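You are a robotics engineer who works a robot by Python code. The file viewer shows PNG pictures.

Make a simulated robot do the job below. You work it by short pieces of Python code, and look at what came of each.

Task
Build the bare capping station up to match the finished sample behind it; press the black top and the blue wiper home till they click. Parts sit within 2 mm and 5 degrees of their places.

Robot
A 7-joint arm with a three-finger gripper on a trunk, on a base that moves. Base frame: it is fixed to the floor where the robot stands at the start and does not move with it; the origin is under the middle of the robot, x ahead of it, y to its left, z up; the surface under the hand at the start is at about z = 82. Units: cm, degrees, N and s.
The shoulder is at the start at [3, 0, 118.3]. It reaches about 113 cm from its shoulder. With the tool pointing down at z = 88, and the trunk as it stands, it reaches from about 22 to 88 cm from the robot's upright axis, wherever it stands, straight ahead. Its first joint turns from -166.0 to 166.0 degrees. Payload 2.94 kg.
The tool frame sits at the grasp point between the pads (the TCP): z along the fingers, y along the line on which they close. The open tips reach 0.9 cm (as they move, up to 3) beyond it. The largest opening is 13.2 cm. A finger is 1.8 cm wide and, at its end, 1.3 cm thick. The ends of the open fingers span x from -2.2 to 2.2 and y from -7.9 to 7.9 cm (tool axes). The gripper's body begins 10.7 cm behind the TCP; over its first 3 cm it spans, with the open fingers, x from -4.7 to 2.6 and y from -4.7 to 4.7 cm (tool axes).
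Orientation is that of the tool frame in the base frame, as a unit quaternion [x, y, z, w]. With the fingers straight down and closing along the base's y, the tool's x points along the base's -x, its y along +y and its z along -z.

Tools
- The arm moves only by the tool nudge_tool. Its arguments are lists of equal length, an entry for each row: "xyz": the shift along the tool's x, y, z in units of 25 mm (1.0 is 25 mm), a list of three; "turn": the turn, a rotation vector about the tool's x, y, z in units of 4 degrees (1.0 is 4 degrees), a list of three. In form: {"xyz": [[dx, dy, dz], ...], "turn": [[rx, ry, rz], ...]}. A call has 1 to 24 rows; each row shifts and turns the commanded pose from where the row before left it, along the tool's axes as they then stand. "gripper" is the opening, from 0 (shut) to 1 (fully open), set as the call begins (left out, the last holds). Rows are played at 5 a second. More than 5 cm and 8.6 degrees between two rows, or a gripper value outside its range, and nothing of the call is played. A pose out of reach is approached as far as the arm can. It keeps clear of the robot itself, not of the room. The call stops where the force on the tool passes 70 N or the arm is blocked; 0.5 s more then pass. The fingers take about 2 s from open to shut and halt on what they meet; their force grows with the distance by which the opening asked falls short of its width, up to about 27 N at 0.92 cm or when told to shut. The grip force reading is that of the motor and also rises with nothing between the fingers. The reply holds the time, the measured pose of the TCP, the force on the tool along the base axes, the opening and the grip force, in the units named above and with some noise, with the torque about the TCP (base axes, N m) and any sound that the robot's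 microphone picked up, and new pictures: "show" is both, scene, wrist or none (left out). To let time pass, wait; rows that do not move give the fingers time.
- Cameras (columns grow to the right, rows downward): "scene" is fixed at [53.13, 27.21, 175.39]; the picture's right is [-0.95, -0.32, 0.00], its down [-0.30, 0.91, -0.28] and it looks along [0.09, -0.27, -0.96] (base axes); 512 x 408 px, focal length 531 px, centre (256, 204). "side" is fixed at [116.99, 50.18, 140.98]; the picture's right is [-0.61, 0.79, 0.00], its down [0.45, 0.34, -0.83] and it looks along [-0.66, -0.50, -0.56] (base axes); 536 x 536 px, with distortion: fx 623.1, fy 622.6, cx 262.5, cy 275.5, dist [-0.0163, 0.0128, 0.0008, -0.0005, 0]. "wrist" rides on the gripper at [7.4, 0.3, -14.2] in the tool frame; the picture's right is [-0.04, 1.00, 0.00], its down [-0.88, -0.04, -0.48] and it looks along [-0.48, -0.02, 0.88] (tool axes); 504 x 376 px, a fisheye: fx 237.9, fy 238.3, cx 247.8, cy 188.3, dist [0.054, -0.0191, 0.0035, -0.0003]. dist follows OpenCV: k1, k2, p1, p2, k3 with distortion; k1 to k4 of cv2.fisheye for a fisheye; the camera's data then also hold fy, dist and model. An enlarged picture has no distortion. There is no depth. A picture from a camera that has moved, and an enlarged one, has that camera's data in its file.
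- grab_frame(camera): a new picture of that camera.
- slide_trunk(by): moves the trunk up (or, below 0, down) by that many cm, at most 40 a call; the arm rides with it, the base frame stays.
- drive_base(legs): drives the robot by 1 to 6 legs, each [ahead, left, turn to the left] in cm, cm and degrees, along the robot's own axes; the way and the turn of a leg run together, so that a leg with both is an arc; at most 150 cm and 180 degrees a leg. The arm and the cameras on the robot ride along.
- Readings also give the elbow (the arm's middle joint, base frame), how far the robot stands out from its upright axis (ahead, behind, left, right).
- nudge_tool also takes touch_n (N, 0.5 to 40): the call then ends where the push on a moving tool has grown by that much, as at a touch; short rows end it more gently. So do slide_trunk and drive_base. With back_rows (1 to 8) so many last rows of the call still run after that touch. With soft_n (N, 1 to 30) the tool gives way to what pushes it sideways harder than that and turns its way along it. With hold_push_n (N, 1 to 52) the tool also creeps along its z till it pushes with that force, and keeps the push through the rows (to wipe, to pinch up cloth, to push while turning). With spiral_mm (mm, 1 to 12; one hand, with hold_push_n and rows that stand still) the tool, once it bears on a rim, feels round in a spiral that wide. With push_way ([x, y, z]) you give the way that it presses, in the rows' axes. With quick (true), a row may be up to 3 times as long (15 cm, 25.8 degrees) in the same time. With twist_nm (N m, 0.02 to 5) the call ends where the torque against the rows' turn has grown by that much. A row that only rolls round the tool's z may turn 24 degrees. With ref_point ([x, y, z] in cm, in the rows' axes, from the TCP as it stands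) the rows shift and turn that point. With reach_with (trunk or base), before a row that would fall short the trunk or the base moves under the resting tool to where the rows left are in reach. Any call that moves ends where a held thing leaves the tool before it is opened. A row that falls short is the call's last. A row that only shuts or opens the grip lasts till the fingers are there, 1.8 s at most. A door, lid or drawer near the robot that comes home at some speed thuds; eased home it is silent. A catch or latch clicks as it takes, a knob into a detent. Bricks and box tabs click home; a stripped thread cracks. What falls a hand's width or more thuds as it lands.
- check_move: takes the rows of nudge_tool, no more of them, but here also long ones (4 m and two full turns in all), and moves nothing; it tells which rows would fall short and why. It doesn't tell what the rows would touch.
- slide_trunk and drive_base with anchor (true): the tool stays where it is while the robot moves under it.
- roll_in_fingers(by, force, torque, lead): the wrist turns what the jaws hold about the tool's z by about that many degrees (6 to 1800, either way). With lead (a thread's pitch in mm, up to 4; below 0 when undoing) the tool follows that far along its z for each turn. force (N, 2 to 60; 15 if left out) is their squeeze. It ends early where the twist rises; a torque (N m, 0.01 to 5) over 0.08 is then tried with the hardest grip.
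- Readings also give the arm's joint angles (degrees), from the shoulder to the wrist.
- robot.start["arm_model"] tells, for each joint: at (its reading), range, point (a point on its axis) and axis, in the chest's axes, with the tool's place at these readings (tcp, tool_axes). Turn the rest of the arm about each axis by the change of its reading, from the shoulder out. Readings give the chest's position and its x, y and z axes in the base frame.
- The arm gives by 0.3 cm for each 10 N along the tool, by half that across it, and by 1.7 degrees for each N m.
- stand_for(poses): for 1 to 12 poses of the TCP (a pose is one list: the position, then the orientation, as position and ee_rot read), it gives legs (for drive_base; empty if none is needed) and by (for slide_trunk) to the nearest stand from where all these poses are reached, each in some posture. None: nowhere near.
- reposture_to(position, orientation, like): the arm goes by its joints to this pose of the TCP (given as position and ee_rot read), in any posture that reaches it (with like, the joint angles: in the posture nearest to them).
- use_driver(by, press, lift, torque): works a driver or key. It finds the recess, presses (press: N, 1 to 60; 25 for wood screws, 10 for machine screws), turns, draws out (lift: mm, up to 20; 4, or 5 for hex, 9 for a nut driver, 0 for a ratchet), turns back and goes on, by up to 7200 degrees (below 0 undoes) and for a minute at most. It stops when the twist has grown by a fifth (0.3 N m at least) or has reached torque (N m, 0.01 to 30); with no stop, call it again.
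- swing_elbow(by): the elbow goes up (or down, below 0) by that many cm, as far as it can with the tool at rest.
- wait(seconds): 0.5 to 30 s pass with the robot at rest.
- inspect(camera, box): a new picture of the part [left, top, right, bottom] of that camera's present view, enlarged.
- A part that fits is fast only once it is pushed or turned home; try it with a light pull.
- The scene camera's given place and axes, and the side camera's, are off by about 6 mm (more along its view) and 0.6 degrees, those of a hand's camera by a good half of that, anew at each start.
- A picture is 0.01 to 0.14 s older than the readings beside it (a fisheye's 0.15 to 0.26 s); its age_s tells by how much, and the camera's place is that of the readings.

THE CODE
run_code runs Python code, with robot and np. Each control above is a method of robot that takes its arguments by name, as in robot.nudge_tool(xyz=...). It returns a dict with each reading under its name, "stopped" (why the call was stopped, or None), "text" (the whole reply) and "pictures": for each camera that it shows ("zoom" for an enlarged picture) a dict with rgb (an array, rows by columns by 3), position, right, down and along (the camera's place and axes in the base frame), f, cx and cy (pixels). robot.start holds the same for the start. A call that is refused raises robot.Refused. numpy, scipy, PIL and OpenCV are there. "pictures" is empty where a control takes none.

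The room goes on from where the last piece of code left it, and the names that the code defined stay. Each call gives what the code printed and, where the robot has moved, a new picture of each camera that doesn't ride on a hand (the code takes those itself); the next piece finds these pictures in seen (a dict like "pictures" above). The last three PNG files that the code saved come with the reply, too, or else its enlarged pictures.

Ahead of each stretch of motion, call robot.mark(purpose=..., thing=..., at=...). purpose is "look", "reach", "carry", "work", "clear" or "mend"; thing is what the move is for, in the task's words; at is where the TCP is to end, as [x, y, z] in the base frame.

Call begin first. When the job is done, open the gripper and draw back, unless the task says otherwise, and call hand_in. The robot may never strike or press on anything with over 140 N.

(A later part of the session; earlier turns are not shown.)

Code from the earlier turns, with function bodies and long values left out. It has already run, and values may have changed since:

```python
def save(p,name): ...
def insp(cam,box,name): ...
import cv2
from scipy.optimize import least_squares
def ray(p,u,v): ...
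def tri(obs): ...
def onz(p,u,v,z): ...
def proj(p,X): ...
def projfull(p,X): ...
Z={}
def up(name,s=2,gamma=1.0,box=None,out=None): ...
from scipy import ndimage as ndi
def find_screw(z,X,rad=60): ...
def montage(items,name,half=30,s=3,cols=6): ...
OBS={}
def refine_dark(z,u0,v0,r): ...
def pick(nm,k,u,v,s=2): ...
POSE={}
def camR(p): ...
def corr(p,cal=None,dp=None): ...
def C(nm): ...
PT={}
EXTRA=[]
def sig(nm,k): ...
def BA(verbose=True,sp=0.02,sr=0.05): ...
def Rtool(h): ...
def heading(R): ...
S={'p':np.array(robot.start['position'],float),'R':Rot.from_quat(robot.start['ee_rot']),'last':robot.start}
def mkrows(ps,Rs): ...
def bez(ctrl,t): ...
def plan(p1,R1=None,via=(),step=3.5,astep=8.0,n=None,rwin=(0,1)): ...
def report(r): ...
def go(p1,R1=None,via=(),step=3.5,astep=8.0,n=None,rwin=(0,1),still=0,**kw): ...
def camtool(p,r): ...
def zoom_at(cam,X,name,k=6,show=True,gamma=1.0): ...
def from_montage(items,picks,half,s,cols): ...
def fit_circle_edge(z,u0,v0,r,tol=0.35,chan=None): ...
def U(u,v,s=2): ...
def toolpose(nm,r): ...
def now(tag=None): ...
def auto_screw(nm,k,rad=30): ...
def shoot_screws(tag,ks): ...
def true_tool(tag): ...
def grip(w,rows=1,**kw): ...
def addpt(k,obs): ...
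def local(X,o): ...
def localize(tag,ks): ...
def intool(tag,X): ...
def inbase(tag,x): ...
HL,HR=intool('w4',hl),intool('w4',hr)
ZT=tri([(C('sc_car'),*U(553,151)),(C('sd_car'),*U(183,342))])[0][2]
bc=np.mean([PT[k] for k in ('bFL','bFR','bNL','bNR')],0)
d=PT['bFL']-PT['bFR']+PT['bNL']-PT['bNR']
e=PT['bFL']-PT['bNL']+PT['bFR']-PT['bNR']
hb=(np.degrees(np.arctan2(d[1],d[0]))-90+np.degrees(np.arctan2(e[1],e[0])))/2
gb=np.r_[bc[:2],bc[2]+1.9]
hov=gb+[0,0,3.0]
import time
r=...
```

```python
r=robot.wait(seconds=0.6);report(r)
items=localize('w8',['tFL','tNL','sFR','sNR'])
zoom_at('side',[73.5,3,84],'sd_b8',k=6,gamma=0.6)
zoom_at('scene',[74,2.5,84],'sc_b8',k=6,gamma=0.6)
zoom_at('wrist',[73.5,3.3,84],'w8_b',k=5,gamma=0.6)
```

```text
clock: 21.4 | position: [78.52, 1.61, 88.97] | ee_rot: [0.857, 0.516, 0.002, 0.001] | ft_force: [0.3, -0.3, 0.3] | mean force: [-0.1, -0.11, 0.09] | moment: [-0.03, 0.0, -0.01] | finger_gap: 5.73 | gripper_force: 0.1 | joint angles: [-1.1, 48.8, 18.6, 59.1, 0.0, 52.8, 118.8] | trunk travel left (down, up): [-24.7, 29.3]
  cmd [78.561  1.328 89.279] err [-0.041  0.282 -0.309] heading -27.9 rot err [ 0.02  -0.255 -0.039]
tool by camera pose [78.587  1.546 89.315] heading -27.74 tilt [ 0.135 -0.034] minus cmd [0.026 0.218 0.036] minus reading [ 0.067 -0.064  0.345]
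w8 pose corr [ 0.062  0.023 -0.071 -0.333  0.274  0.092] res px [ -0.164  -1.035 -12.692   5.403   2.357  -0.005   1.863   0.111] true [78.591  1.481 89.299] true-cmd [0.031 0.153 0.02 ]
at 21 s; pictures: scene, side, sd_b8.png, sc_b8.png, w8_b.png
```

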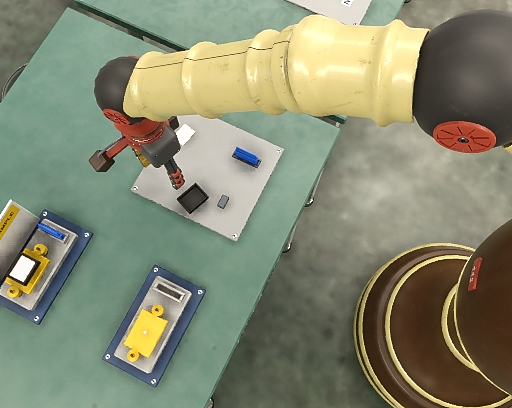

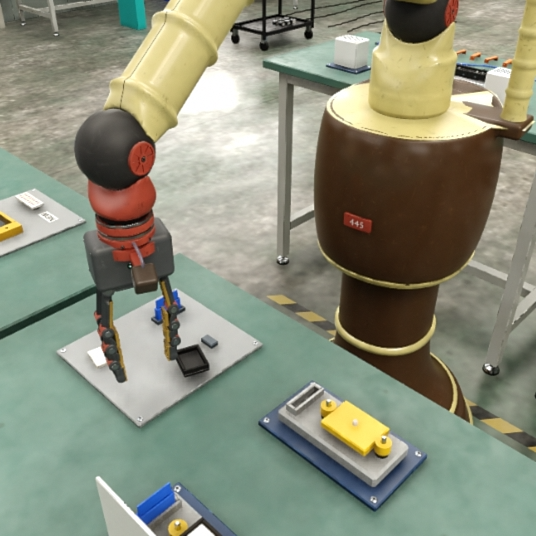

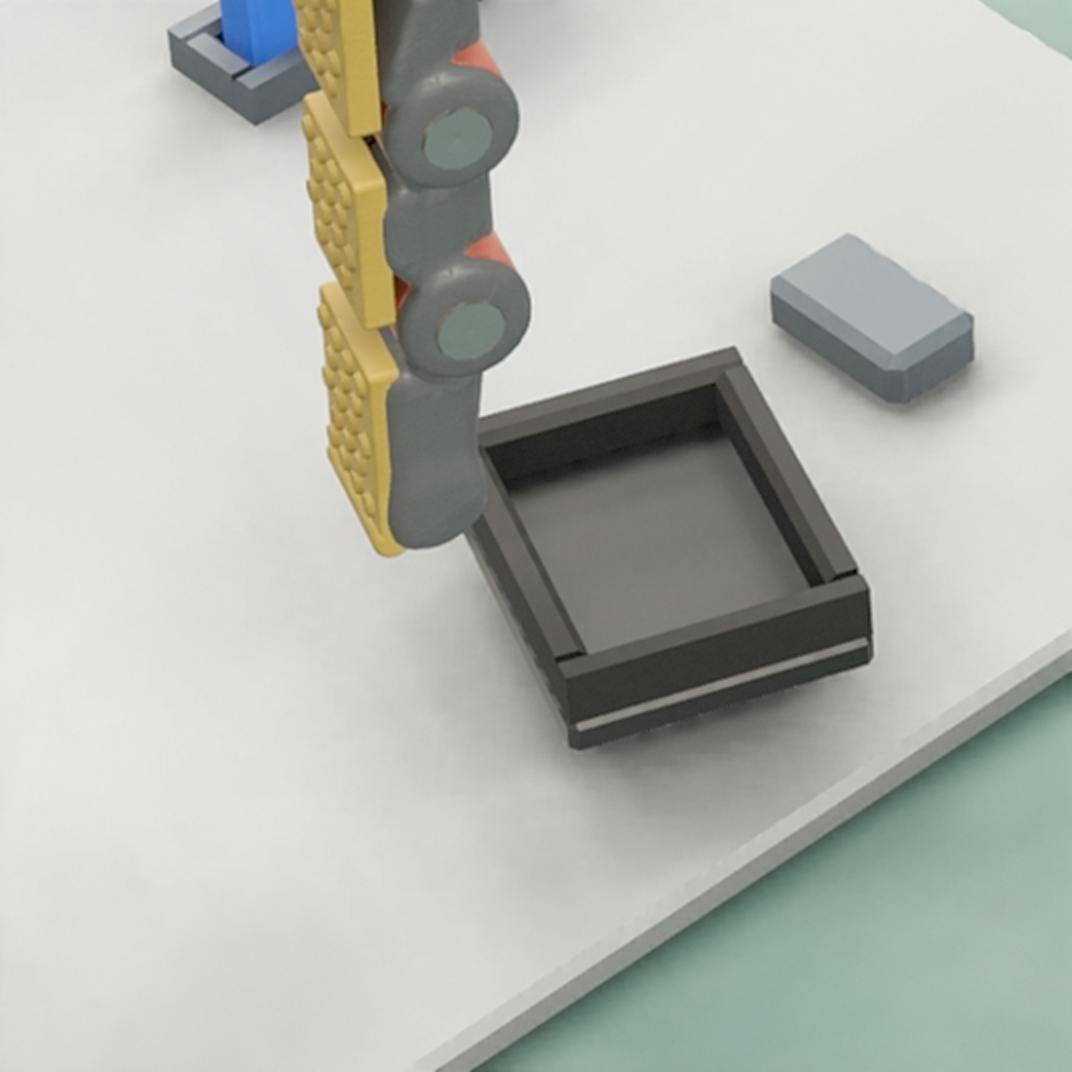

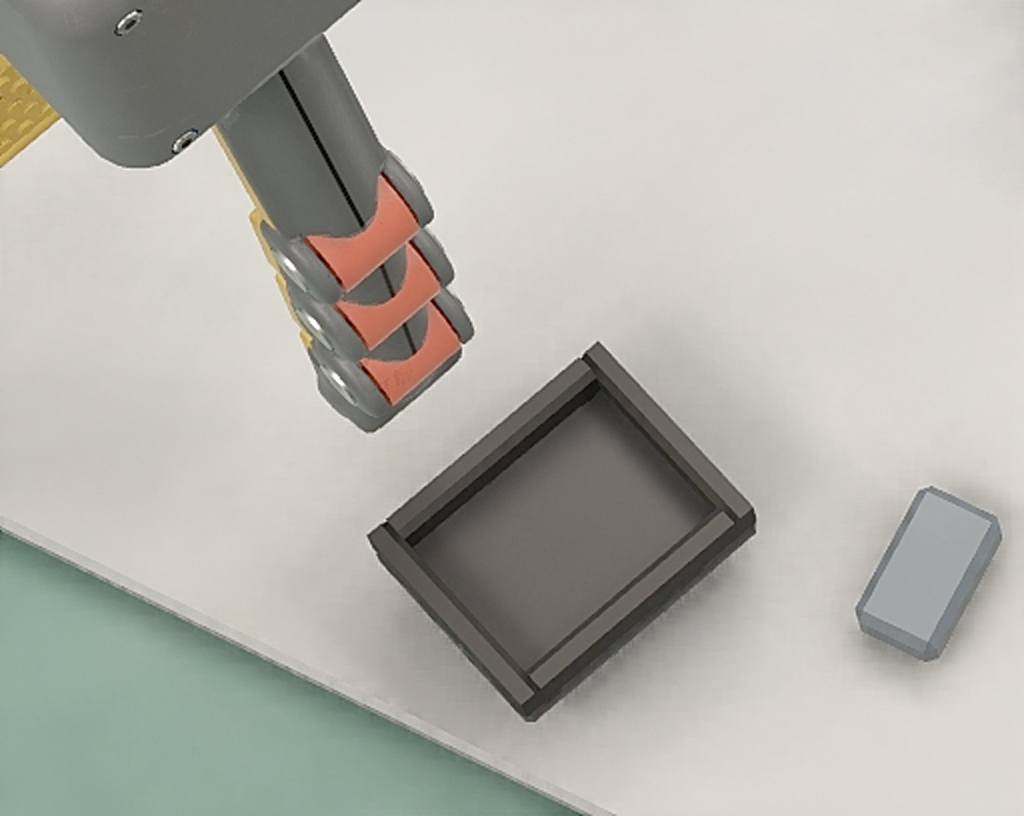

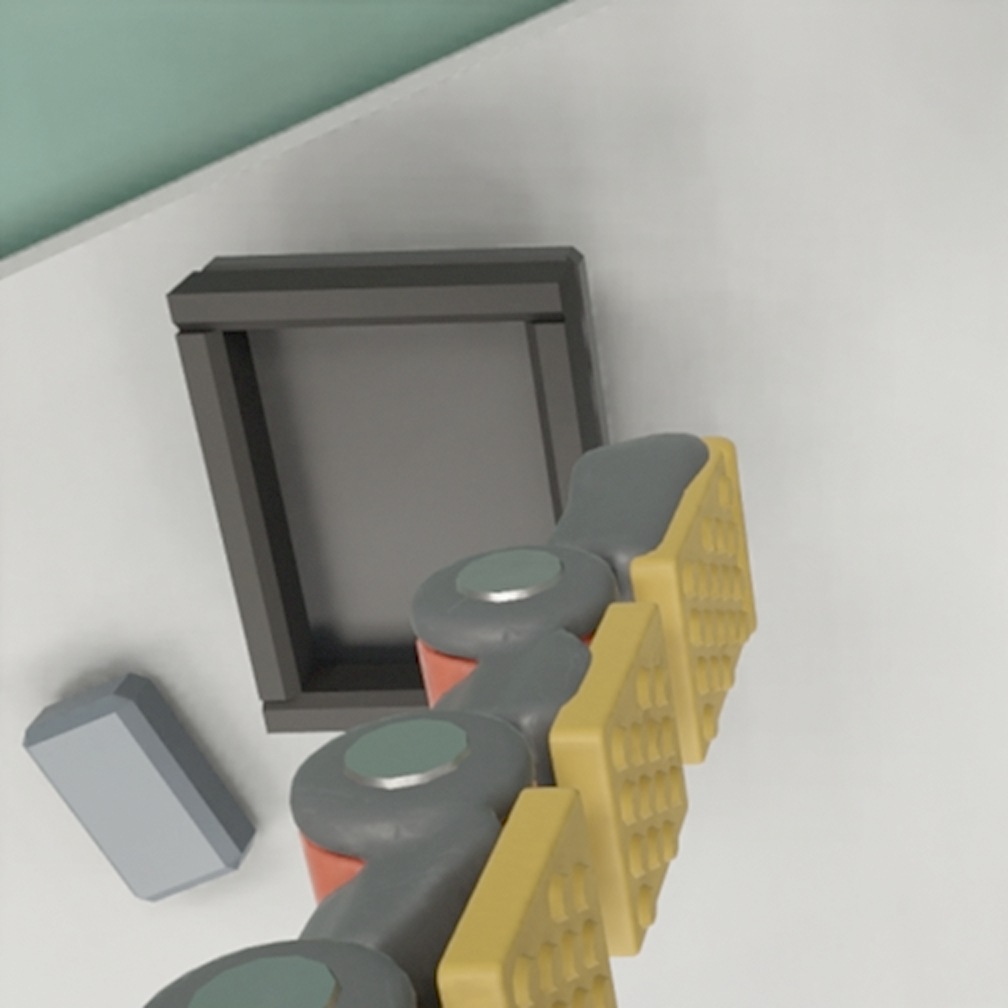

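```python
montage(items+[(Z['w7_tNL'],*OBS[('w7_tNL','tNL')],'w7')],'m.png',half=40,s=2,cols=5)
B8={'FL':[('sd_b8',567,679),('sc_b8',367,537),('w8_b',559,281)],'NL':[('sd_b8',868,589),('sc_b8',523,708),('w8_b',167,296)],'NR':[('sd_b8',736,346),('sc_b8',750,505),('w8_b',268,733)],'FR':[('sc_b8',597,341)]}
for k,o in B8.items():
    print(k,[onz(C(n),*U(u,v),bc[2]) for n,u,v in o])
```

```text
FL [array([75.315,  5.12 , 84.379]), array([75.291,  5.124, 84.379]), array([75.287,  5.089, 84.379])]
NL [array([72.215,  6.8  , 84.379]), array([72.137,  6.849, 84.379]), array([72.114,  6.783, 84.379])]
NR [array([70.006,  2.83 , 84.379]), array([70.047,  2.799, 84.379]), array([69.895,  2.751, 84.379])]
FR [array([73.132,  1.115, 84.379])]
at 21 s; pictures: m.png
```

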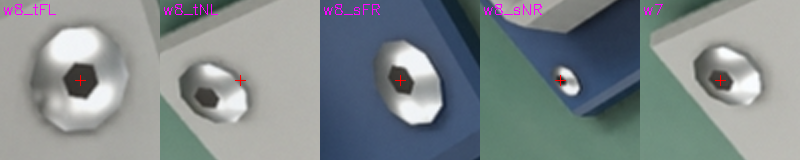

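```python
def auto_screw(nm,k,rad=30):
    z=Z[nm];q=C(nm);X=PT[k]
    n=121;gr=(np.arange(n)-60)*0.015
    gx,gy=np.meshgrid(gr,gr);uv=proj(q,np.c_[X[0]+gx.ravel(),X[1]+gy.ravel(),np.full(n*n,X[2])])
    im=ndi.map_coordinates(z['rgb'].astype(float).min(2),[uv[:,1],uv[:,0]],order=1,mode='nearest').reshape(n,n)
    d=np.hypot(gx,gy);inner=(d<0.09)*1.;cs=[]
    ci=cv2.filter2D(im,-1,inner/inner.sum(),borderType=cv2.BORDER_REPLICATE)
    ang=np.arctan2(gy,gx)
    for j in range(6):
        ring=((d>0.16)&(d<0.24)&(np.abs(((ang-j*np.pi/3+np.pi)%(2*np.pi))-np.pi)<np.pi/6))*1.
        cs.append(cv2.filter2D(im,-1,ring/ring.sum(),borderType=cv2.BORDER_REPLICATE)-ci)
    resp=0.7*np.min(cs,0)+0.3*np.mean(cs,0)-np.maximum(0,ci-90)
    resp[d>0.65]=-1e9
    i,j=np.unravel_index(resp.argmax(),resp.shape);x0,y0=gr[j],gr[i]
    for it in range(4):
        dd=np.hypot(gx-x0,gy-y0);lo=np.median(im[dd<0.07]);hi=np.percentile(im[(dd>0.16)&(dd<0.24)],20)
        m=(im<(lo+hi)/2)&(dd<0.18)
        if m.sum()<5: return None
        x0,y0=gx[m].mean(),gy[m].mean()
    return tuple(proj(q,X+[x0,y0,0])[0]),resp.max()
for k in [k for k in OBS if k[0].startswith(('w7_','w8_'))]: del OBS[k]
POSE.pop('w7');POSE.pop('w8')
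items=localize('w8',['tFL','tNL','sFR'])
def rectpose(c):
    d=c['FL']-c['FR']+c['NL']-c['NR'];e=c['FL']-c['NL']+c['FR']-c['NR']
    return np.mean(list(c.values()),0),(np.degrees(np.arctan2(d[1],d[0]))-90+np.degrees(np.arctan2(e[1],e[0])))/2,np.linalg.norm(d)/2,np.linalg.norm(e)/2
c={k:np.mean([onz(C(n),*U(u,v),bc[2]) for n,u,v in o],0) for k,o in B8.items()}
bc,hb,l,w=rectpose(c);print(bc,hb,l,w)
OFF=np.array([0.03,0.16,0.04])
gb=np.r_[bc[:2],bc[2]+1.85]-Rtool(hb).apply([-0.05,0.05,0])
robot.mark(purpose='reach',thing='black top',at=gb.tolist())
hov=gb-OFF+[0,0,2.0]
r=go(hov,Rtool(hb),via=[hov+[0,0,1.6]],step=1.5,gripper=4.8/13.22,still=1)
items=localize('w9',['tFL','tNL','sFR','sNR'])
zoom_at('side',bc+[0,0,1],'sd_b9',k=5,gamma=0.7)
zoom_at('wrist',bc,'w9_b',k=4,gamma=0.6)
```

```text
tool by camera pose [78.587  1.546 89.315] heading -27.74 tilt [ 0.135 -0.034] minus cmd [0.026 0.218 0.036] minus reading [ 0.067 -0.064  0.345]
w8 pose corr [-0.021 -0.089 -0.151 -0.024  0.011  0.061] res px [-0.195 -0.108  0.119  0.316  0.181 -0.135] true [78.57   1.447 89.168] true-cmd [ 0.01   0.119 -0.112]
[72.661  3.963 84.379] -28.48191035669173 4.554057207926182 3.5537365843673565
clock: 23.6 | position: [72.56, 4.25, 88.08] | ee_rot: [0.859, 0.512, -0.001, 0.003] | ft_force: [-1.3, 0.3, -1.1] | moment: [0.01, 0.03, 0.03] | finger_gap: 4.8 | gripper_force: 0.1 | joint angles: [-3.4, 40.4, 24.1, 69.8, -0.1, 45.3, 121.7] | joints allow a turn about the tool's z of: [50.0, -290.0] | trunk travel left (down, up): [-24.7, 29.3]
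  cmd [72.611  3.87  88.189] err [-0.051  0.38  -0.109] heading -28.41 rot err [-0.354 -0.077  0.075]
tool by camera pose [72.714  4.102 88.156] heading -28.26 tilt [ 0.076 -0.187] minus cmd [ 0.103  0.231 -0.033] minus reading [ 0.154 -0.148  0.076]
w9 pose corr [-0.029 -0.028 -0.031  0.012  0.023  0.045] res px [-0.192 -0.031  0.117  0.135  0.097 -0.241 -0.044  0.218] true [72.685  4.074 88.125] true-cmd [ 0.073  0.203 -0.064]
at 24 s; pictures: scene, side, sd_b9.png, w9_b.png
```

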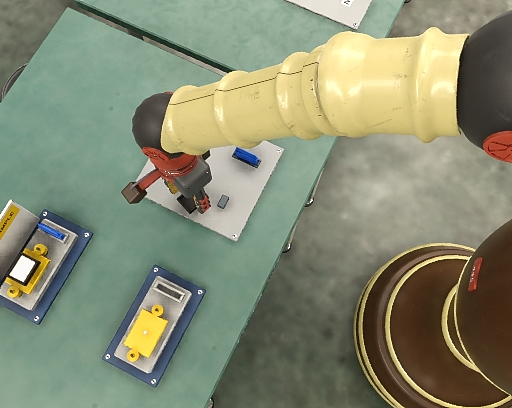

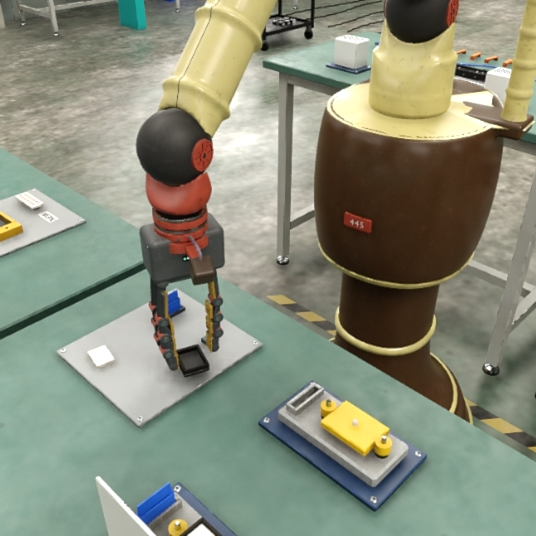

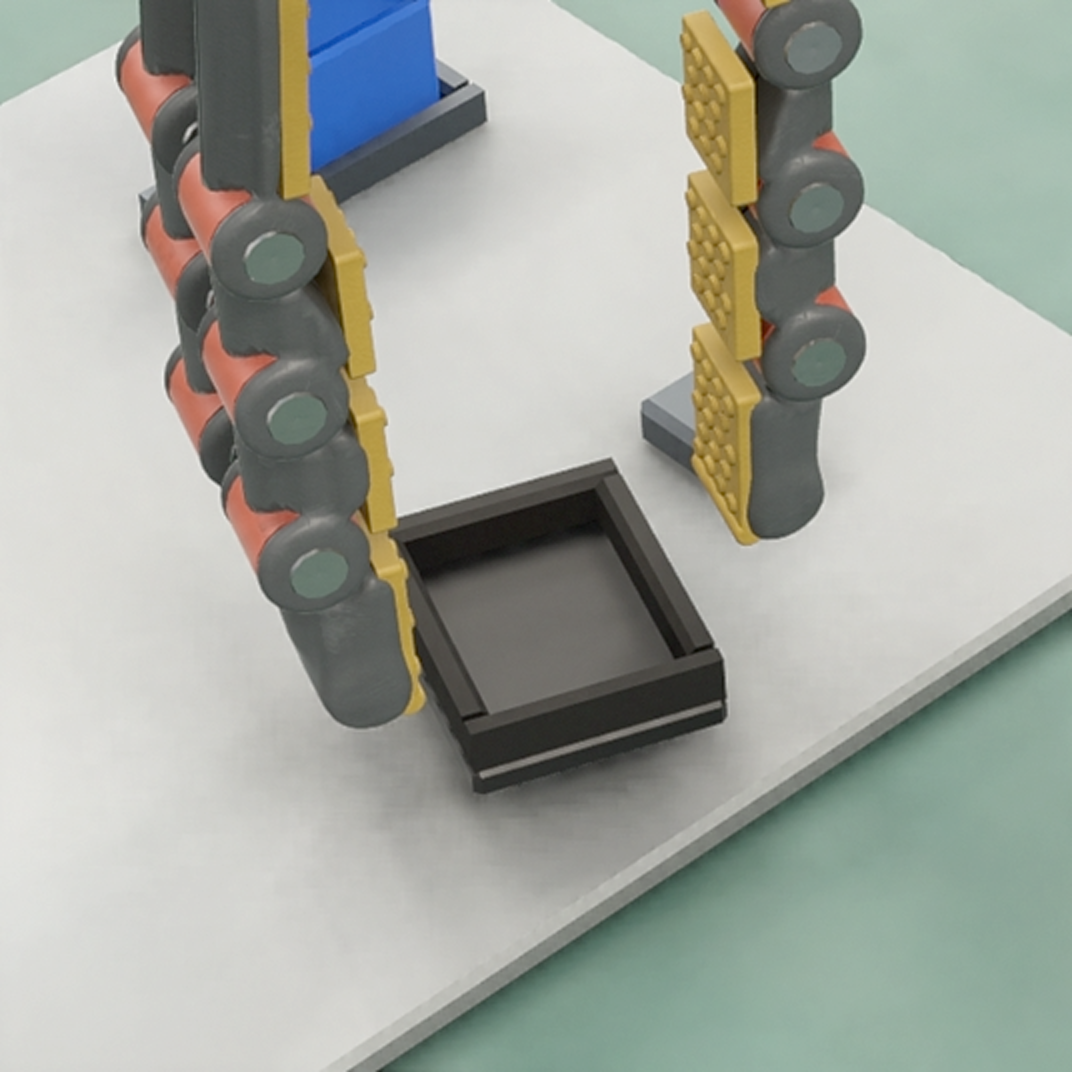

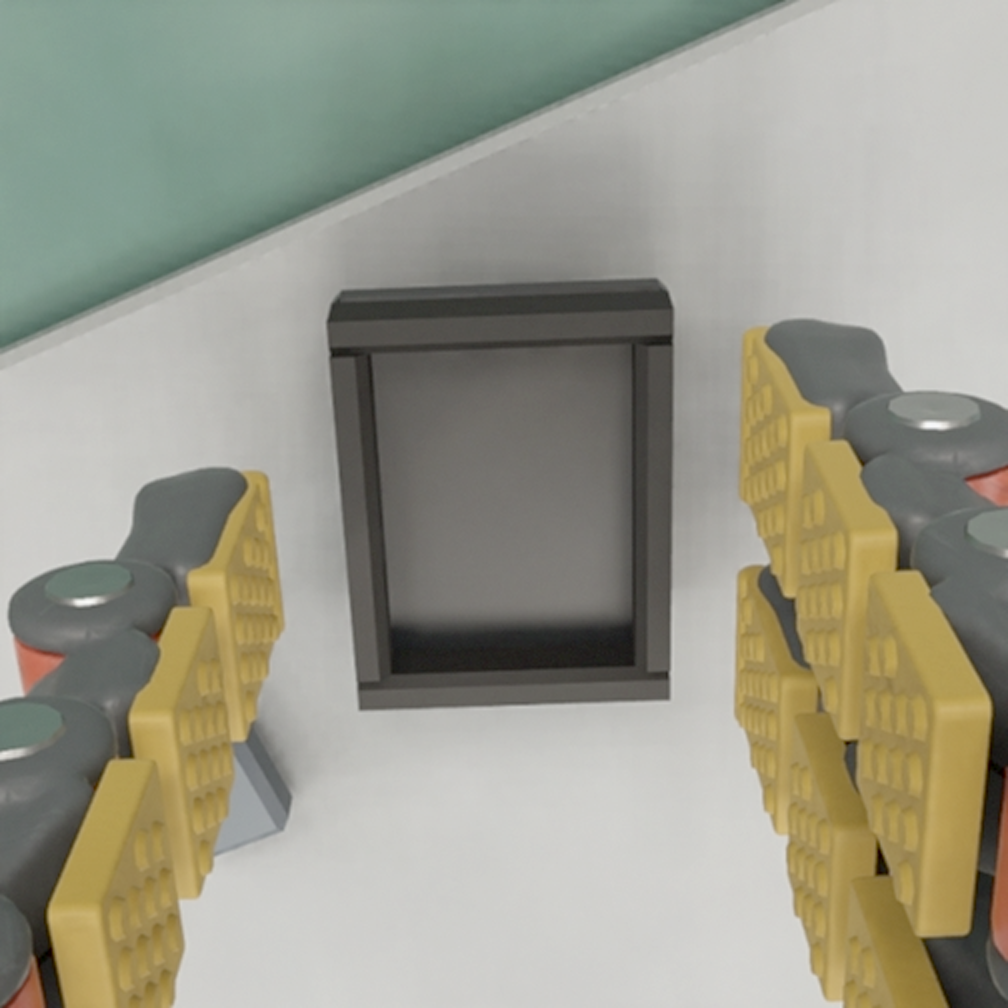

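```python
c={k:onz(C('w9_b'),*U(*uv),bc[2]) for k,uv in {'NL':(328,322),'FL':(673,308),'NR':(360,710),'FR':(670,699)}.items()}
print(rectpose(c));bc,hb,_,_=rectpose(c)
gb=np.r_[bc[:2],bc[2]+1.9]-Rtool(hb).apply([-0.05,0.05,0])
OFF=true_tool('w9')[0]-S['p']
r=go(gb-OFF,step=0.7,touch_n=6)
assert not r['stopped']
r=grip(2.5,2)
items=localize('w10',['tFL','tNL','sFR'])
zoom_at('side',bc+[0,0,0.5],'sd_b10',k=6,gamma=0.6)
zoom_at('wrist',bc,'w10_b',k=5,gamma=0.6)
```

```text
(array([72.661,  3.948, 84.379]), np.float64(-28.649999001664206), np.float64(4.567910748030079), np.float64(3.5425676263954604))
clock: 25.1 | position: [72.72, 4.01, 86.21] | ee_rot: [0.859, 0.512, -0.001, 0.002] | ft_force: [-0.4, 0.4, 0.0] | moment: [0.01, 0.02, 0.04] | finger_gap: 4.8 | gripper_force: 0.0 | joint angles: [-3.3, 42.0, 24.5, 69.0, -0.1, 44.1, 121.6] | joints allow a turn about the tool's z of: [50.0, -290.0] | trunk travel left (down, up): [-24.7, 29.3]
  cmd [72.568  3.812 86.343] err [ 0.152  0.198 -0.133] heading -28.41 rot err [-0.256 -0.019  0.075]
clock: 26.2 | position: [72.75, 4.06, 86.23] | ee_rot: [0.859, 0.512, -0.001, 0.002] | ft_force: [-0.1, 0.2, -0.4] | mean force: [0.16, -0.07, -0.02] | moment: [0.01, -0.01, -0.02] | finger_gap: 3.6 | gripper_force: 26.4 | joint angles: [-3.3, 42.0, 24.5, 68.9, -0.2, 44.2, 121.8] | joints allow a turn about the tool's z of: [50.0, -290.0] | trunk travel left (down, up): [-24.7, 29.3]
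  cmd [72.568  3.812 86.343] err [ 0.182  0.248 -0.113] heading -28.41 rot err [-0.256 -0.019  0.075]
tool by camera pose [72.898  3.957 86.3  ] heading -28.24 tilt [-0.042 -0.241] minus cmd [ 0.33   0.145 -0.044] minus reading [ 0.148 -0.103  0.07 ]
w10 pose corr [-0.153  0.088  0.013  0.031  0.022  0.012] res px [-0.108  0.058  0.139  0.065 -0.083 -0.113] true [72.74   4.052 86.311] true-cmd [ 0.173  0.24  -0.032]
at 26 s; pictures: scene, side, sd_b10.png, w10_b.png
```

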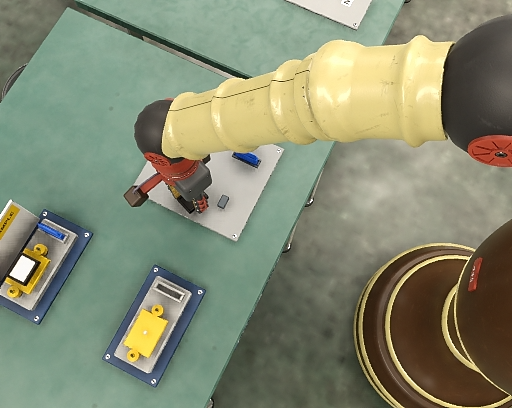

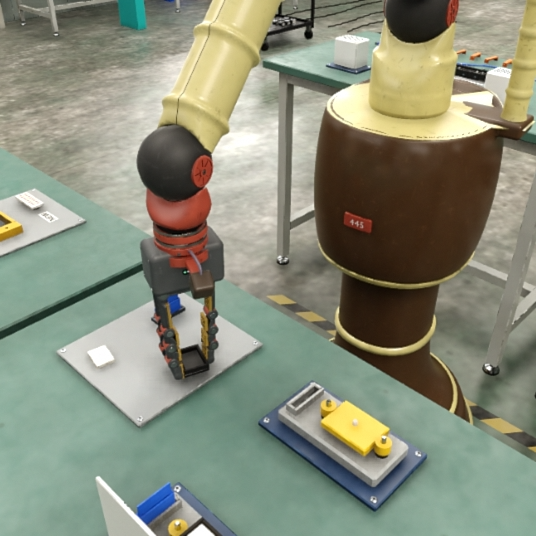

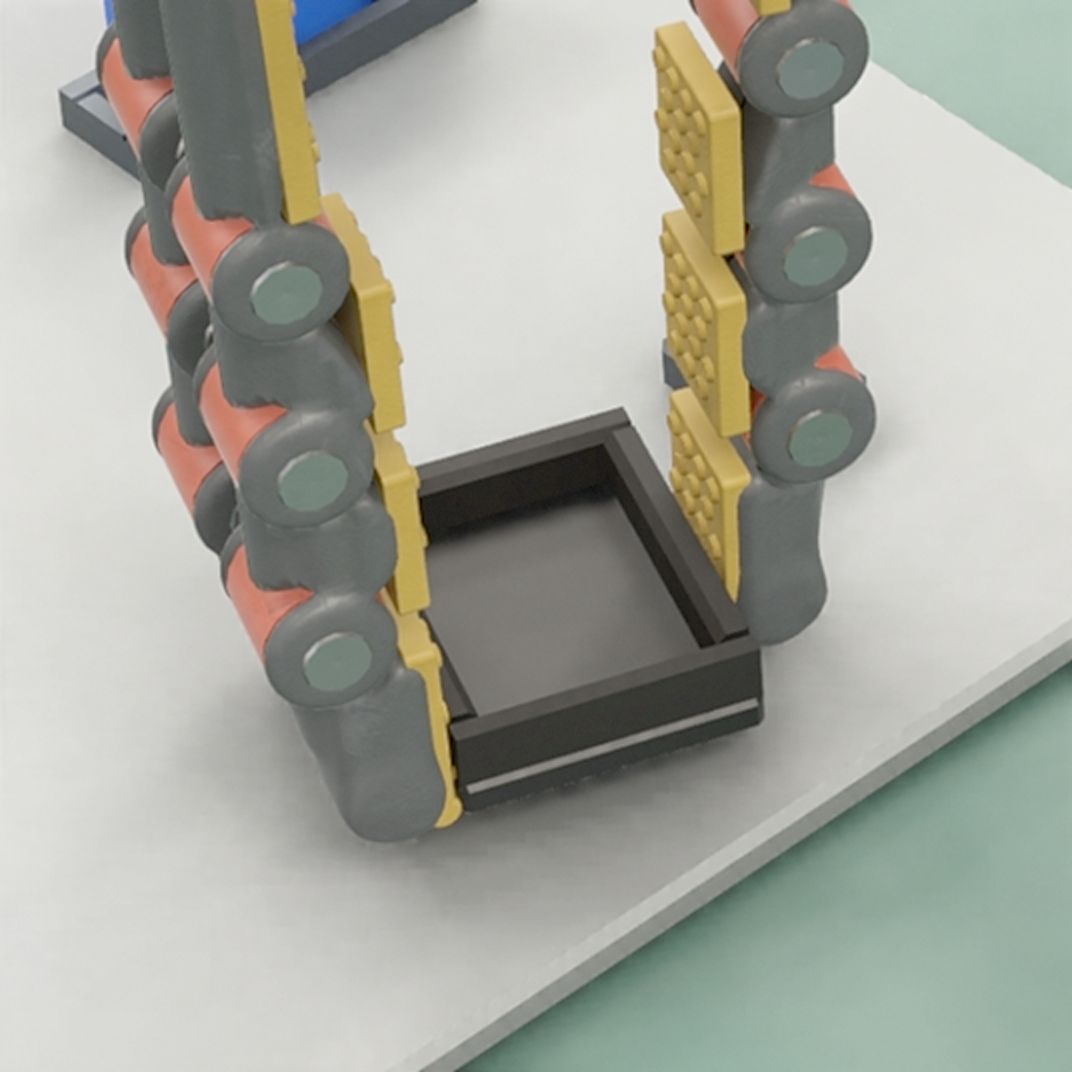

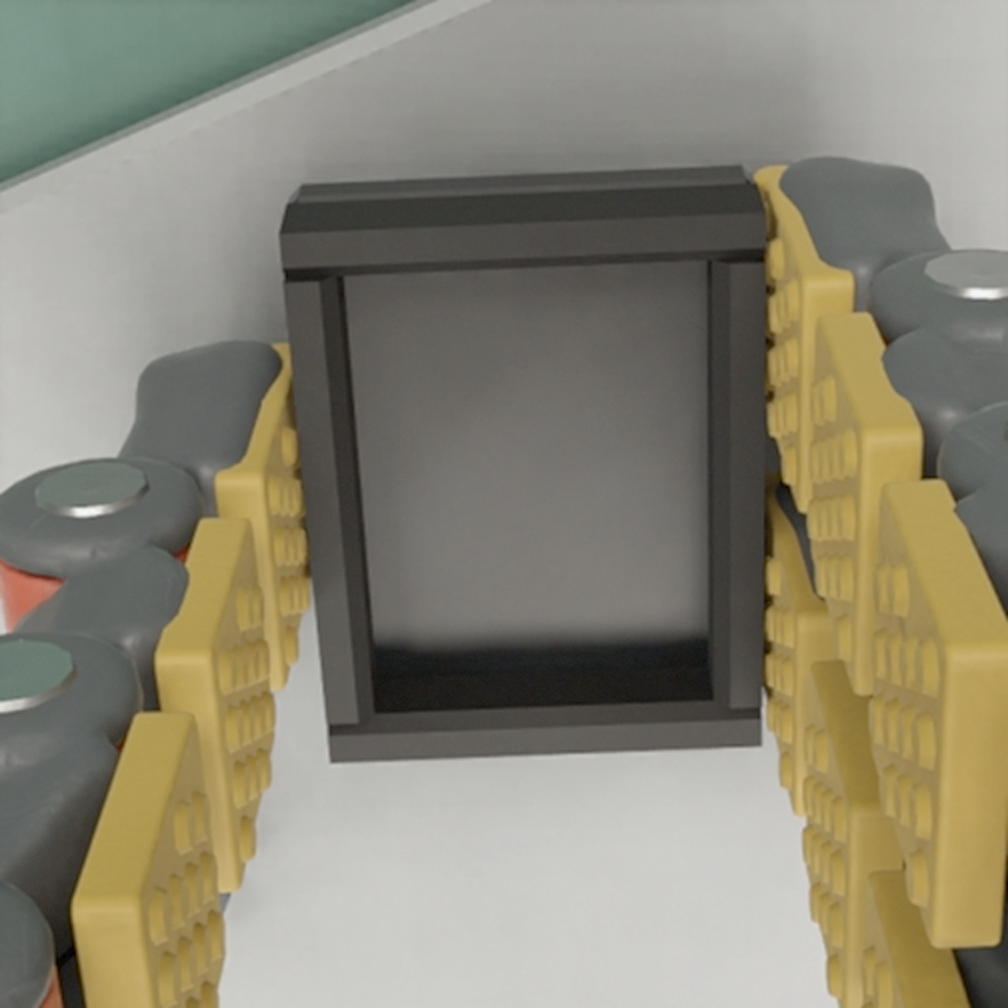

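```python
c={k:onz(C('w10_b'),*U(*uv),bc[2]) for k,uv in {'NL':(280,234),'FL':(766,211),'NR':(331,762),'FR':(761,745)}.items()}
print(rectpose(c));BT=intool('w10',rectpose(c)[0]);print(BT)
BC={k:intool('w10',v) for k,v in c.items()}
print([tri([(C('w10_b'),*U(*a_)),(C('sd_b10'),*U(*b_))]) for a_,b_ in [((280,234),(758,648)),((766,211),(456,740)),((331,762),(624,407))]])
it=[]
for cam,nm in (('scene','sc_stud'),('side','sd_stud')):
    zoom_at(cam,PT['studS'],nm,k=12,show=False);it.append((Z[nm],*proj(C(nm),PT['studS'])[0],nm))
montage(it,'m.png',half=60,s=4,cols=2)
```

```text
(array([72.695,  3.934, 84.379]), np.float64(-28.31218872686895), np.float64(4.5644716750341345), np.float64(3.5533696707150804))
[-0.119  0.014  1.932]
[(array([72.22 ,  6.78 , 84.396]), array([0.004, 0.004])), (array([75.35 ,  5.111, 84.396]), array([0.002, 0.002])), (array([70.027,  2.768, 84.353]), array([0.014, 0.014]))]
at 26 s; pictures: m.png
```

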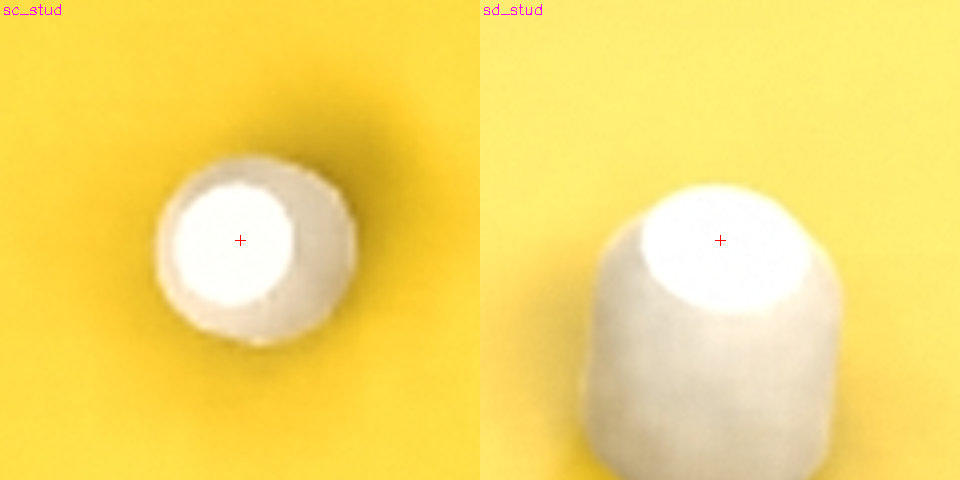

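```python
stud=tri([(C('sc_stud'),it[0][1]-1.5,it[0][2]+1),(C('sd_stud'),it[1][1]+1.7,it[1][2]+2.2)])[0];print(stud,PT['studS'])
stud=(stud+PT['studS'])/2
hs=-7.47
OFF=np.array([0.11,0.21,-0.08])
tgt=stud+[0,0,0.45+1.9]-Rtool(hs).apply(BT)
robot.mark(purpose='carry',thing='black top onto the stud of the carrier',at=(tgt-[0,0,0.6]).tolist())
r=go(tgt-OFF,Rtool(hs),via=[S['p']+[0,0,10.5],tgt+[0,0,5.5]],step=3.0,rwin=(0.1,0.9),still=2)
items=localize('w11',['sFL','sNL','sNR','mNL','mNR'])
zoom_at('side',stud+[0,0,1.2],'sd_b11',k=7,gamma=0.6)
zoom_at('wrist',inbase('w11',BT),'w11_b',k=5,gamma=0.6)
print('need',stud-inbase('w11',BT),rectpose({k:inbase('w11',v) for k,v in BC.items()}))
print({k:(proj(C('w11_b'),inbase('w11',v))[0]+.5)*2-.5 for k,v in BC.items()})
print({k:(proj(C('sd_b11'),inbase('w11',v))[0]+.5)*2-.5 for k,v in BC.items()})
```

```text
[71.275 28.575 86.872] [71.261 28.553 86.875]
clock: 29.4 | position: [71.14, 28.87, 90.96] | ee_rot: [0.752, 0.659, 0.0, 0.0] | ft_force: [-0.3, 0.4, 0.6] | mean force: [-0.28, 0.37, -0.17] | moment: [0.04, 0.01, 0.01] | finger_gap: 3.6 | gripper_force: 26.9 | joint angles: [-22.9, 44.8, 20.0, 62.2, 0.1, 52.6, 120.5] | joints allow a turn about the tool's z of: [50.0, -290.0] | trunk travel left (down, up): [-24.7, 29.3]
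  cmd [71.159 28.473 91.235] err [-0.019  0.397 -0.275] heading -7.54 rot err [ 0.     0.    -0.072]
tool by camera pose [71.268 28.917 91.135] heading -7.55 tilt [-0.096 -0.02 ] minus cmd [ 0.109  0.444 -0.101] minus reading [0.128 0.047 0.175]
miss sNR ((np.float64(253.14588187247924), np.float64(221.44919222396754)), np.float64(20.751549240403683))
w11 pose corr [-0.077 -0.133  0.046 -0.032 -0.001  0.003] res px [-0.117  0.056  0.04  -0.009  0.052 -0.005  0.037  0.025] true [71.192 28.776 91.184] true-cmd [ 0.033  0.303 -0.051]
need [ 0.081 -0.091 -2.379] (array([71.187, 28.655, 89.252]), np.float64(-7.632885058410201), np.float64(4.564471675034138), np.float64(3.553369670715077))
{'NL': array([248.733, 213.155]), 'FL': array([735.278, 190.129]), 'NR': array([299.79, 741.75]), 'FR': array([730.273, 724.73 ])}
{'NL': array([916.036, 459.269]), 'FL': array([651.876, 696.736]), 'NR': array([472.398, 179.506]), 'FR': array([204.391, 398.745])}
at 29 s; pictures: scene, side, sd_b11.png, w11_b.png
```

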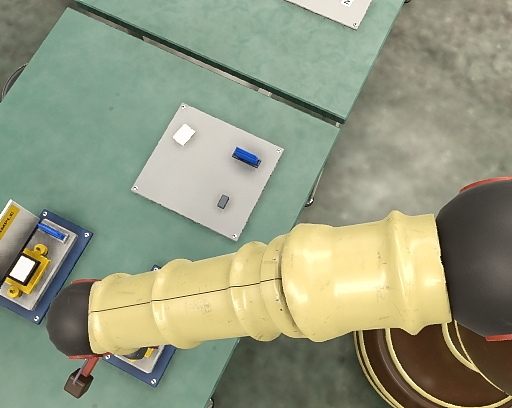

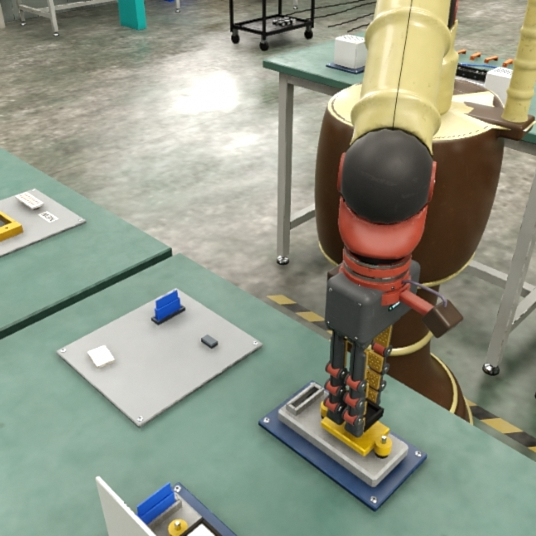

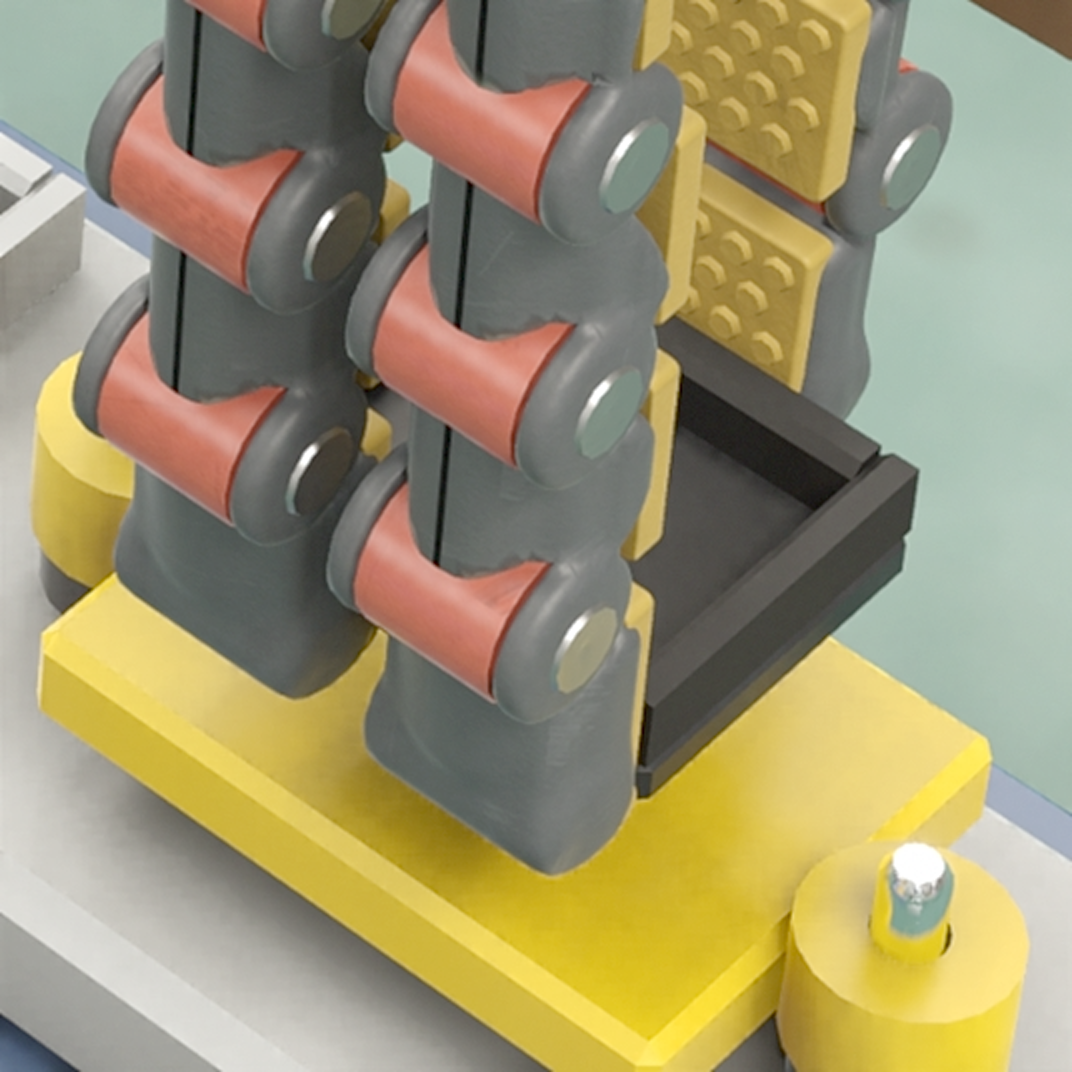

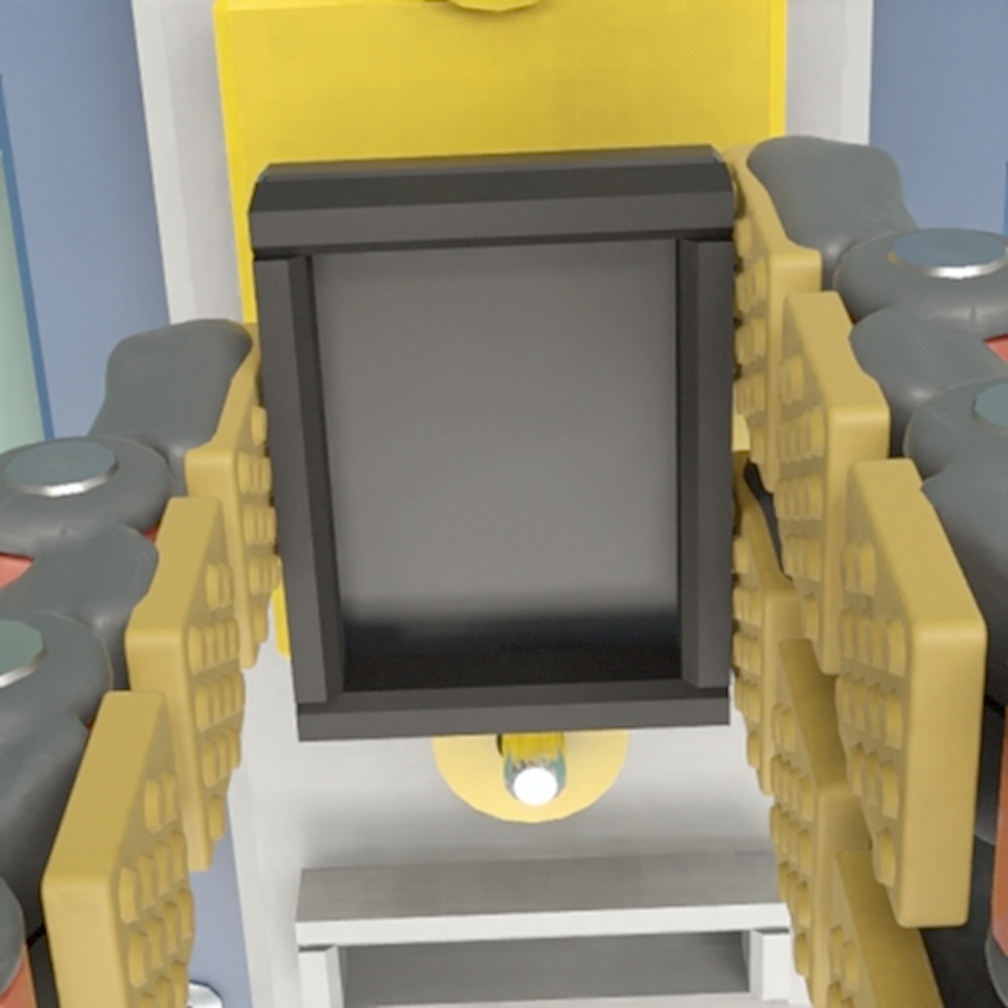

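```python
def relocalize(tag,held=()):
    ob=[(nm,k,uv) for (nm,k),uv in OBS.items() if nm.startswith(tag+'_')]
    def res(x):
        POSE[tag]=x
        r=[(proj(corr(Z[nm],None,x),PT[k])[0]-uv)/0.6 for nm,k,uv in ob]
        r+=[(proj(C(nm),inbase(tag,xt))[0]-uv)/1.2 for nm,xt,uv in held]
        return np.r_[np.concatenate(r),x/np.array([.15]*3+[.1]*3)]
    s=least_squares(res,POSE[tag].copy(),loss='soft_l1',f_scale=2);POSE[tag]=s.x
    print(tag,'pose corr',s.x,'res',s.fun[:-6],'true',true_tool(tag)[0],'true-cmd',true_tool(tag)[0]-S['p'])
OBS[('w11_b','postR')]=U(535,787)
u,v=proj(C('w11_sNR'),PT['sNR'])[0]
zoom_at('wrist',PT['postL'],'w11_pl',show=False)
it=[(Z['w11_sNR'],u,v,'sNR'),(Z['w11_pl'],*proj(C('w11_pl'),PT['postL'])[0],'pl'),(Z['w11_b'],*proj(C('w11_b'),PT['postR'])[0],'pr'),(Z['sd_b11'],*proj(C('sd_b11'),PT['postL'])[0],'pl side'),(Z['sd_b11'],*proj(C('sd_b11'),inbase('w11',BC['NL']))[0],'NL')]
relocalize('w11')
print('need',stud-inbase('w11',BT),(proj(C('sd_b11'),inbase('w11',BC['NL']))[0]+.5)*2-.5)
print(tri([(C('w11_b'),*U(249,213)),(C('sd_b11'),*U(919,470))]),inbase('w11',BC['NL']))
print(tri([(C('w11_b'),*U(735,190)),(C('sd_b11'),*U(655,709))]),inbase('w11',BC['FL']))
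montage(it,'m.png',half=35,s=3,cols=5)
```

```text
w11 pose corr [-0.082 -0.132  0.04  -0.035 -0.014  0.004] res [-0.123  0.139 -0.057  0.044  0.128  0.017  0.066  0.088  0.038 -0.183] true [71.19  28.777 91.179] true-cmd [ 0.031  0.303 -0.057]
need [ 0.082 -0.091 -2.373] [916.087 459.729]
(array([69.715, 31.147, 89.152]), array([0.032, 0.032])) [69.73  31.146 89.256]
(array([73.258, 30.692, 89.151]), array([0.036, 0.036])) [73.257 30.687 89.249]
at 29 s; pictures: m.png
```

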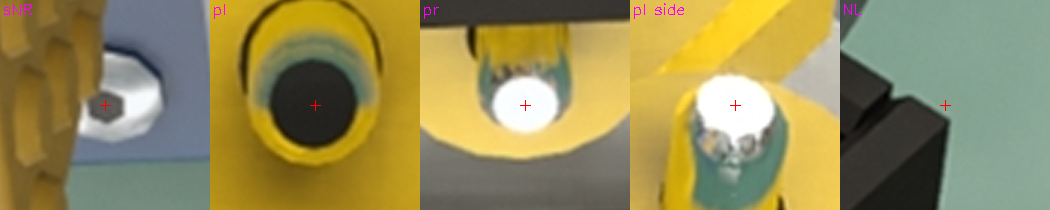

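```python
for k in [k for k in OBS if k[0].startswith('w11_')]: del OBS[k]
r=go(S['p']+[0.06,-0.11,-0.22],n=1,still=4)
items=localize('w12',['sFL','sNL','mNL','mNR'])
zoom_at('side',stud+[0,0,1.2],'sd_b12',k=7,show=False)
zoom_at('wrist',inbase('w12',BT),'w12_b',k=5,show=False)
print('need',stud-inbase('w12',BT))
it=[(Z['w12_b'],*proj(C('w12_b'),PT['postR'])[0],'pr'),(Z['w12_b'],*proj(C('w12_b'),inbase('w12',BC['NL']))[0],'NL'),(Z['sd_b12'],*proj(C('sd_b12'),inbase('w12',BC['NL']))[0],'NL side')]
montage(it,'m.png',half=35,s=4,cols=3)
```

```text
clock: 30.4 | position: [71.29, 28.68, 90.77] | ee_rot: [0.752, 0.659, 0.0, 0.0] | ft_force: [-0.7, -0.4, -0.8] | mean force: [-0.05, -0.02, -0.43] | moment: [0.03, -0.04, 0.01] | finger_gap: 3.6 | gripper_force: 27.1 | joint angles: [-22.7, 45.0, 20.0, 62.1, 0.1, 52.5, 120.3] | joints allow a turn about the tool's z of: [50.0, -290.0] | trunk travel left (down, up): [-24.7, 29.3]
  cmd [71.219 28.363 91.015] err [ 0.071  0.317 -0.245] heading -7.54 rot err [ 0.     0.    -0.072]
tool by camera pose [71.317 28.482 90.896] heading -7.63 tilt [-0.018  0.034] minus cmd [ 0.098  0.119 -0.119] minus reading [ 0.027 -0.198  0.126]
w12 pose corr [ 0.001  0.203 -0.006  0.006  0.003  0.072] res px [-0.052  0.087 -0.036 -0.068 -0.148 -0.051  0.271 -0.077] true [71.327 28.686 90.89 ] true-cmd [ 0.108  0.322 -0.126]
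need [-0.057 -0.004 -2.084]
at 30 s; pictures: scene, side, m.png
```

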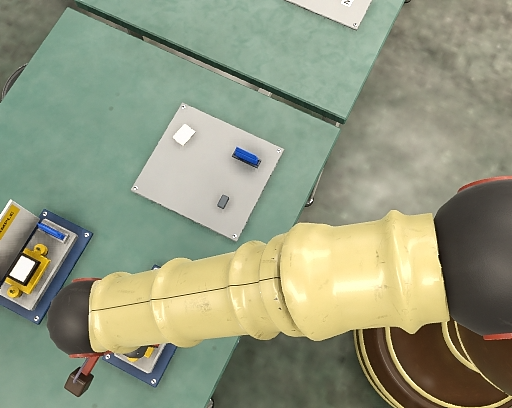

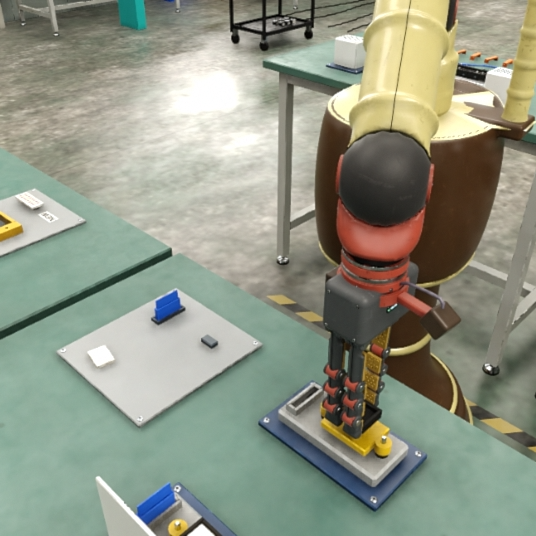

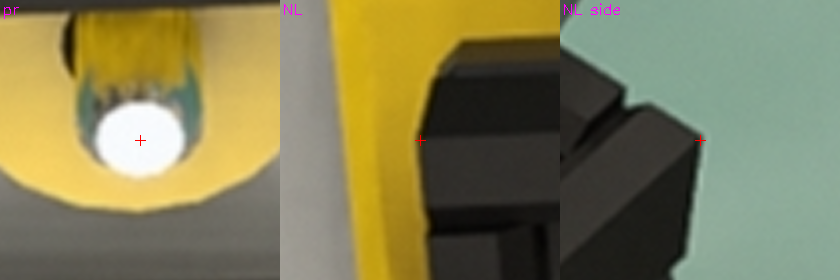

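```python
tp=true_tool('w12')[0]
robot.mark(purpose='work',thing='black top, pressed home till it clicks',at=(tp+[-0.05,0,-0.77]).tolist())
p1=S['p']+[-0.045,-0.005,-0.95]
r=go(p1,via=[p1+[0,0,0.95],p1+[0,0,0.9]],step=0.17,touch_n=12,still=3)
items=localize('w13',['sFL','sNL','mNL','mNR'])
print('rim above stud, offset',inbase('w13',BT)-stud,'rim above post',inbase('w13',BT)[2]-PT['postL'][2])
zoom_at('side',stud+[0,0,1.2],'sd_b13',k=7,show=False)
zoom_at('wrist',inbase('w13',BT),'w13_b',k=5,show=False)
it=[(Z['w13_b'],*proj(C('w13_b'),inbase('w13',BC['NR']))[0],'NR'),(Z['w13_b'],*proj(C('w13_b'),inbase('w13',BC['NL']))[0],'NL'),(Z['sd_b13'],*proj(C('sd_b13'),inbase('w13',BC['NL']))[0],'NL side')]
montage(it,'m.png',half=35,s=4,cols=3)
```

```text
clock: 33.0 | position: [71.26, 28.63, 90.07] | ee_rot: [0.753, 0.658, 0.0, 0.002] | ft_force: [-0.5, -0.4, 4.9] | mean force: [-0.59, 0.13, 4.58] | moment: [-0.11, -0.01, -0.01] | finger_gap: 3.6 | gripper_force: 27.0 | joint angles: [-22.8, 45.6, 20.2, 61.8, -0.1, 52.0, 120.5] | joints allow a turn about the tool's z of: [50.0, -290.0] | trunk travel left (down, up): [-24.7, 29.3] | heard: snap
  cmd [71.174 28.358 90.065] err [0.086 0.272 0.005] heading -7.7 rot err [-0.172 -0.151 -0.234]
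tool by camera pose [71.358 28.625 90.197] heading -7.54 tilt [ 0.065 -0.068] minus cmd [0.184 0.267 0.132] minus reading [ 0.098 -0.005  0.127]
w13 pose corr [-0.047  0.011 -0.083 -0.028  0.01  -0.025] res px [-0.073 -0.089  0.085 -0.056 -0.192  0.085  0.122  0.135] true [71.305 28.63  90.118] true-cmd [0.131 0.271 0.053]
rim above stud, offset [ 0.038 -0.057  1.313] rim above post 0.8967753655026485
at 33 s; pictures: scene, side, m.png
```

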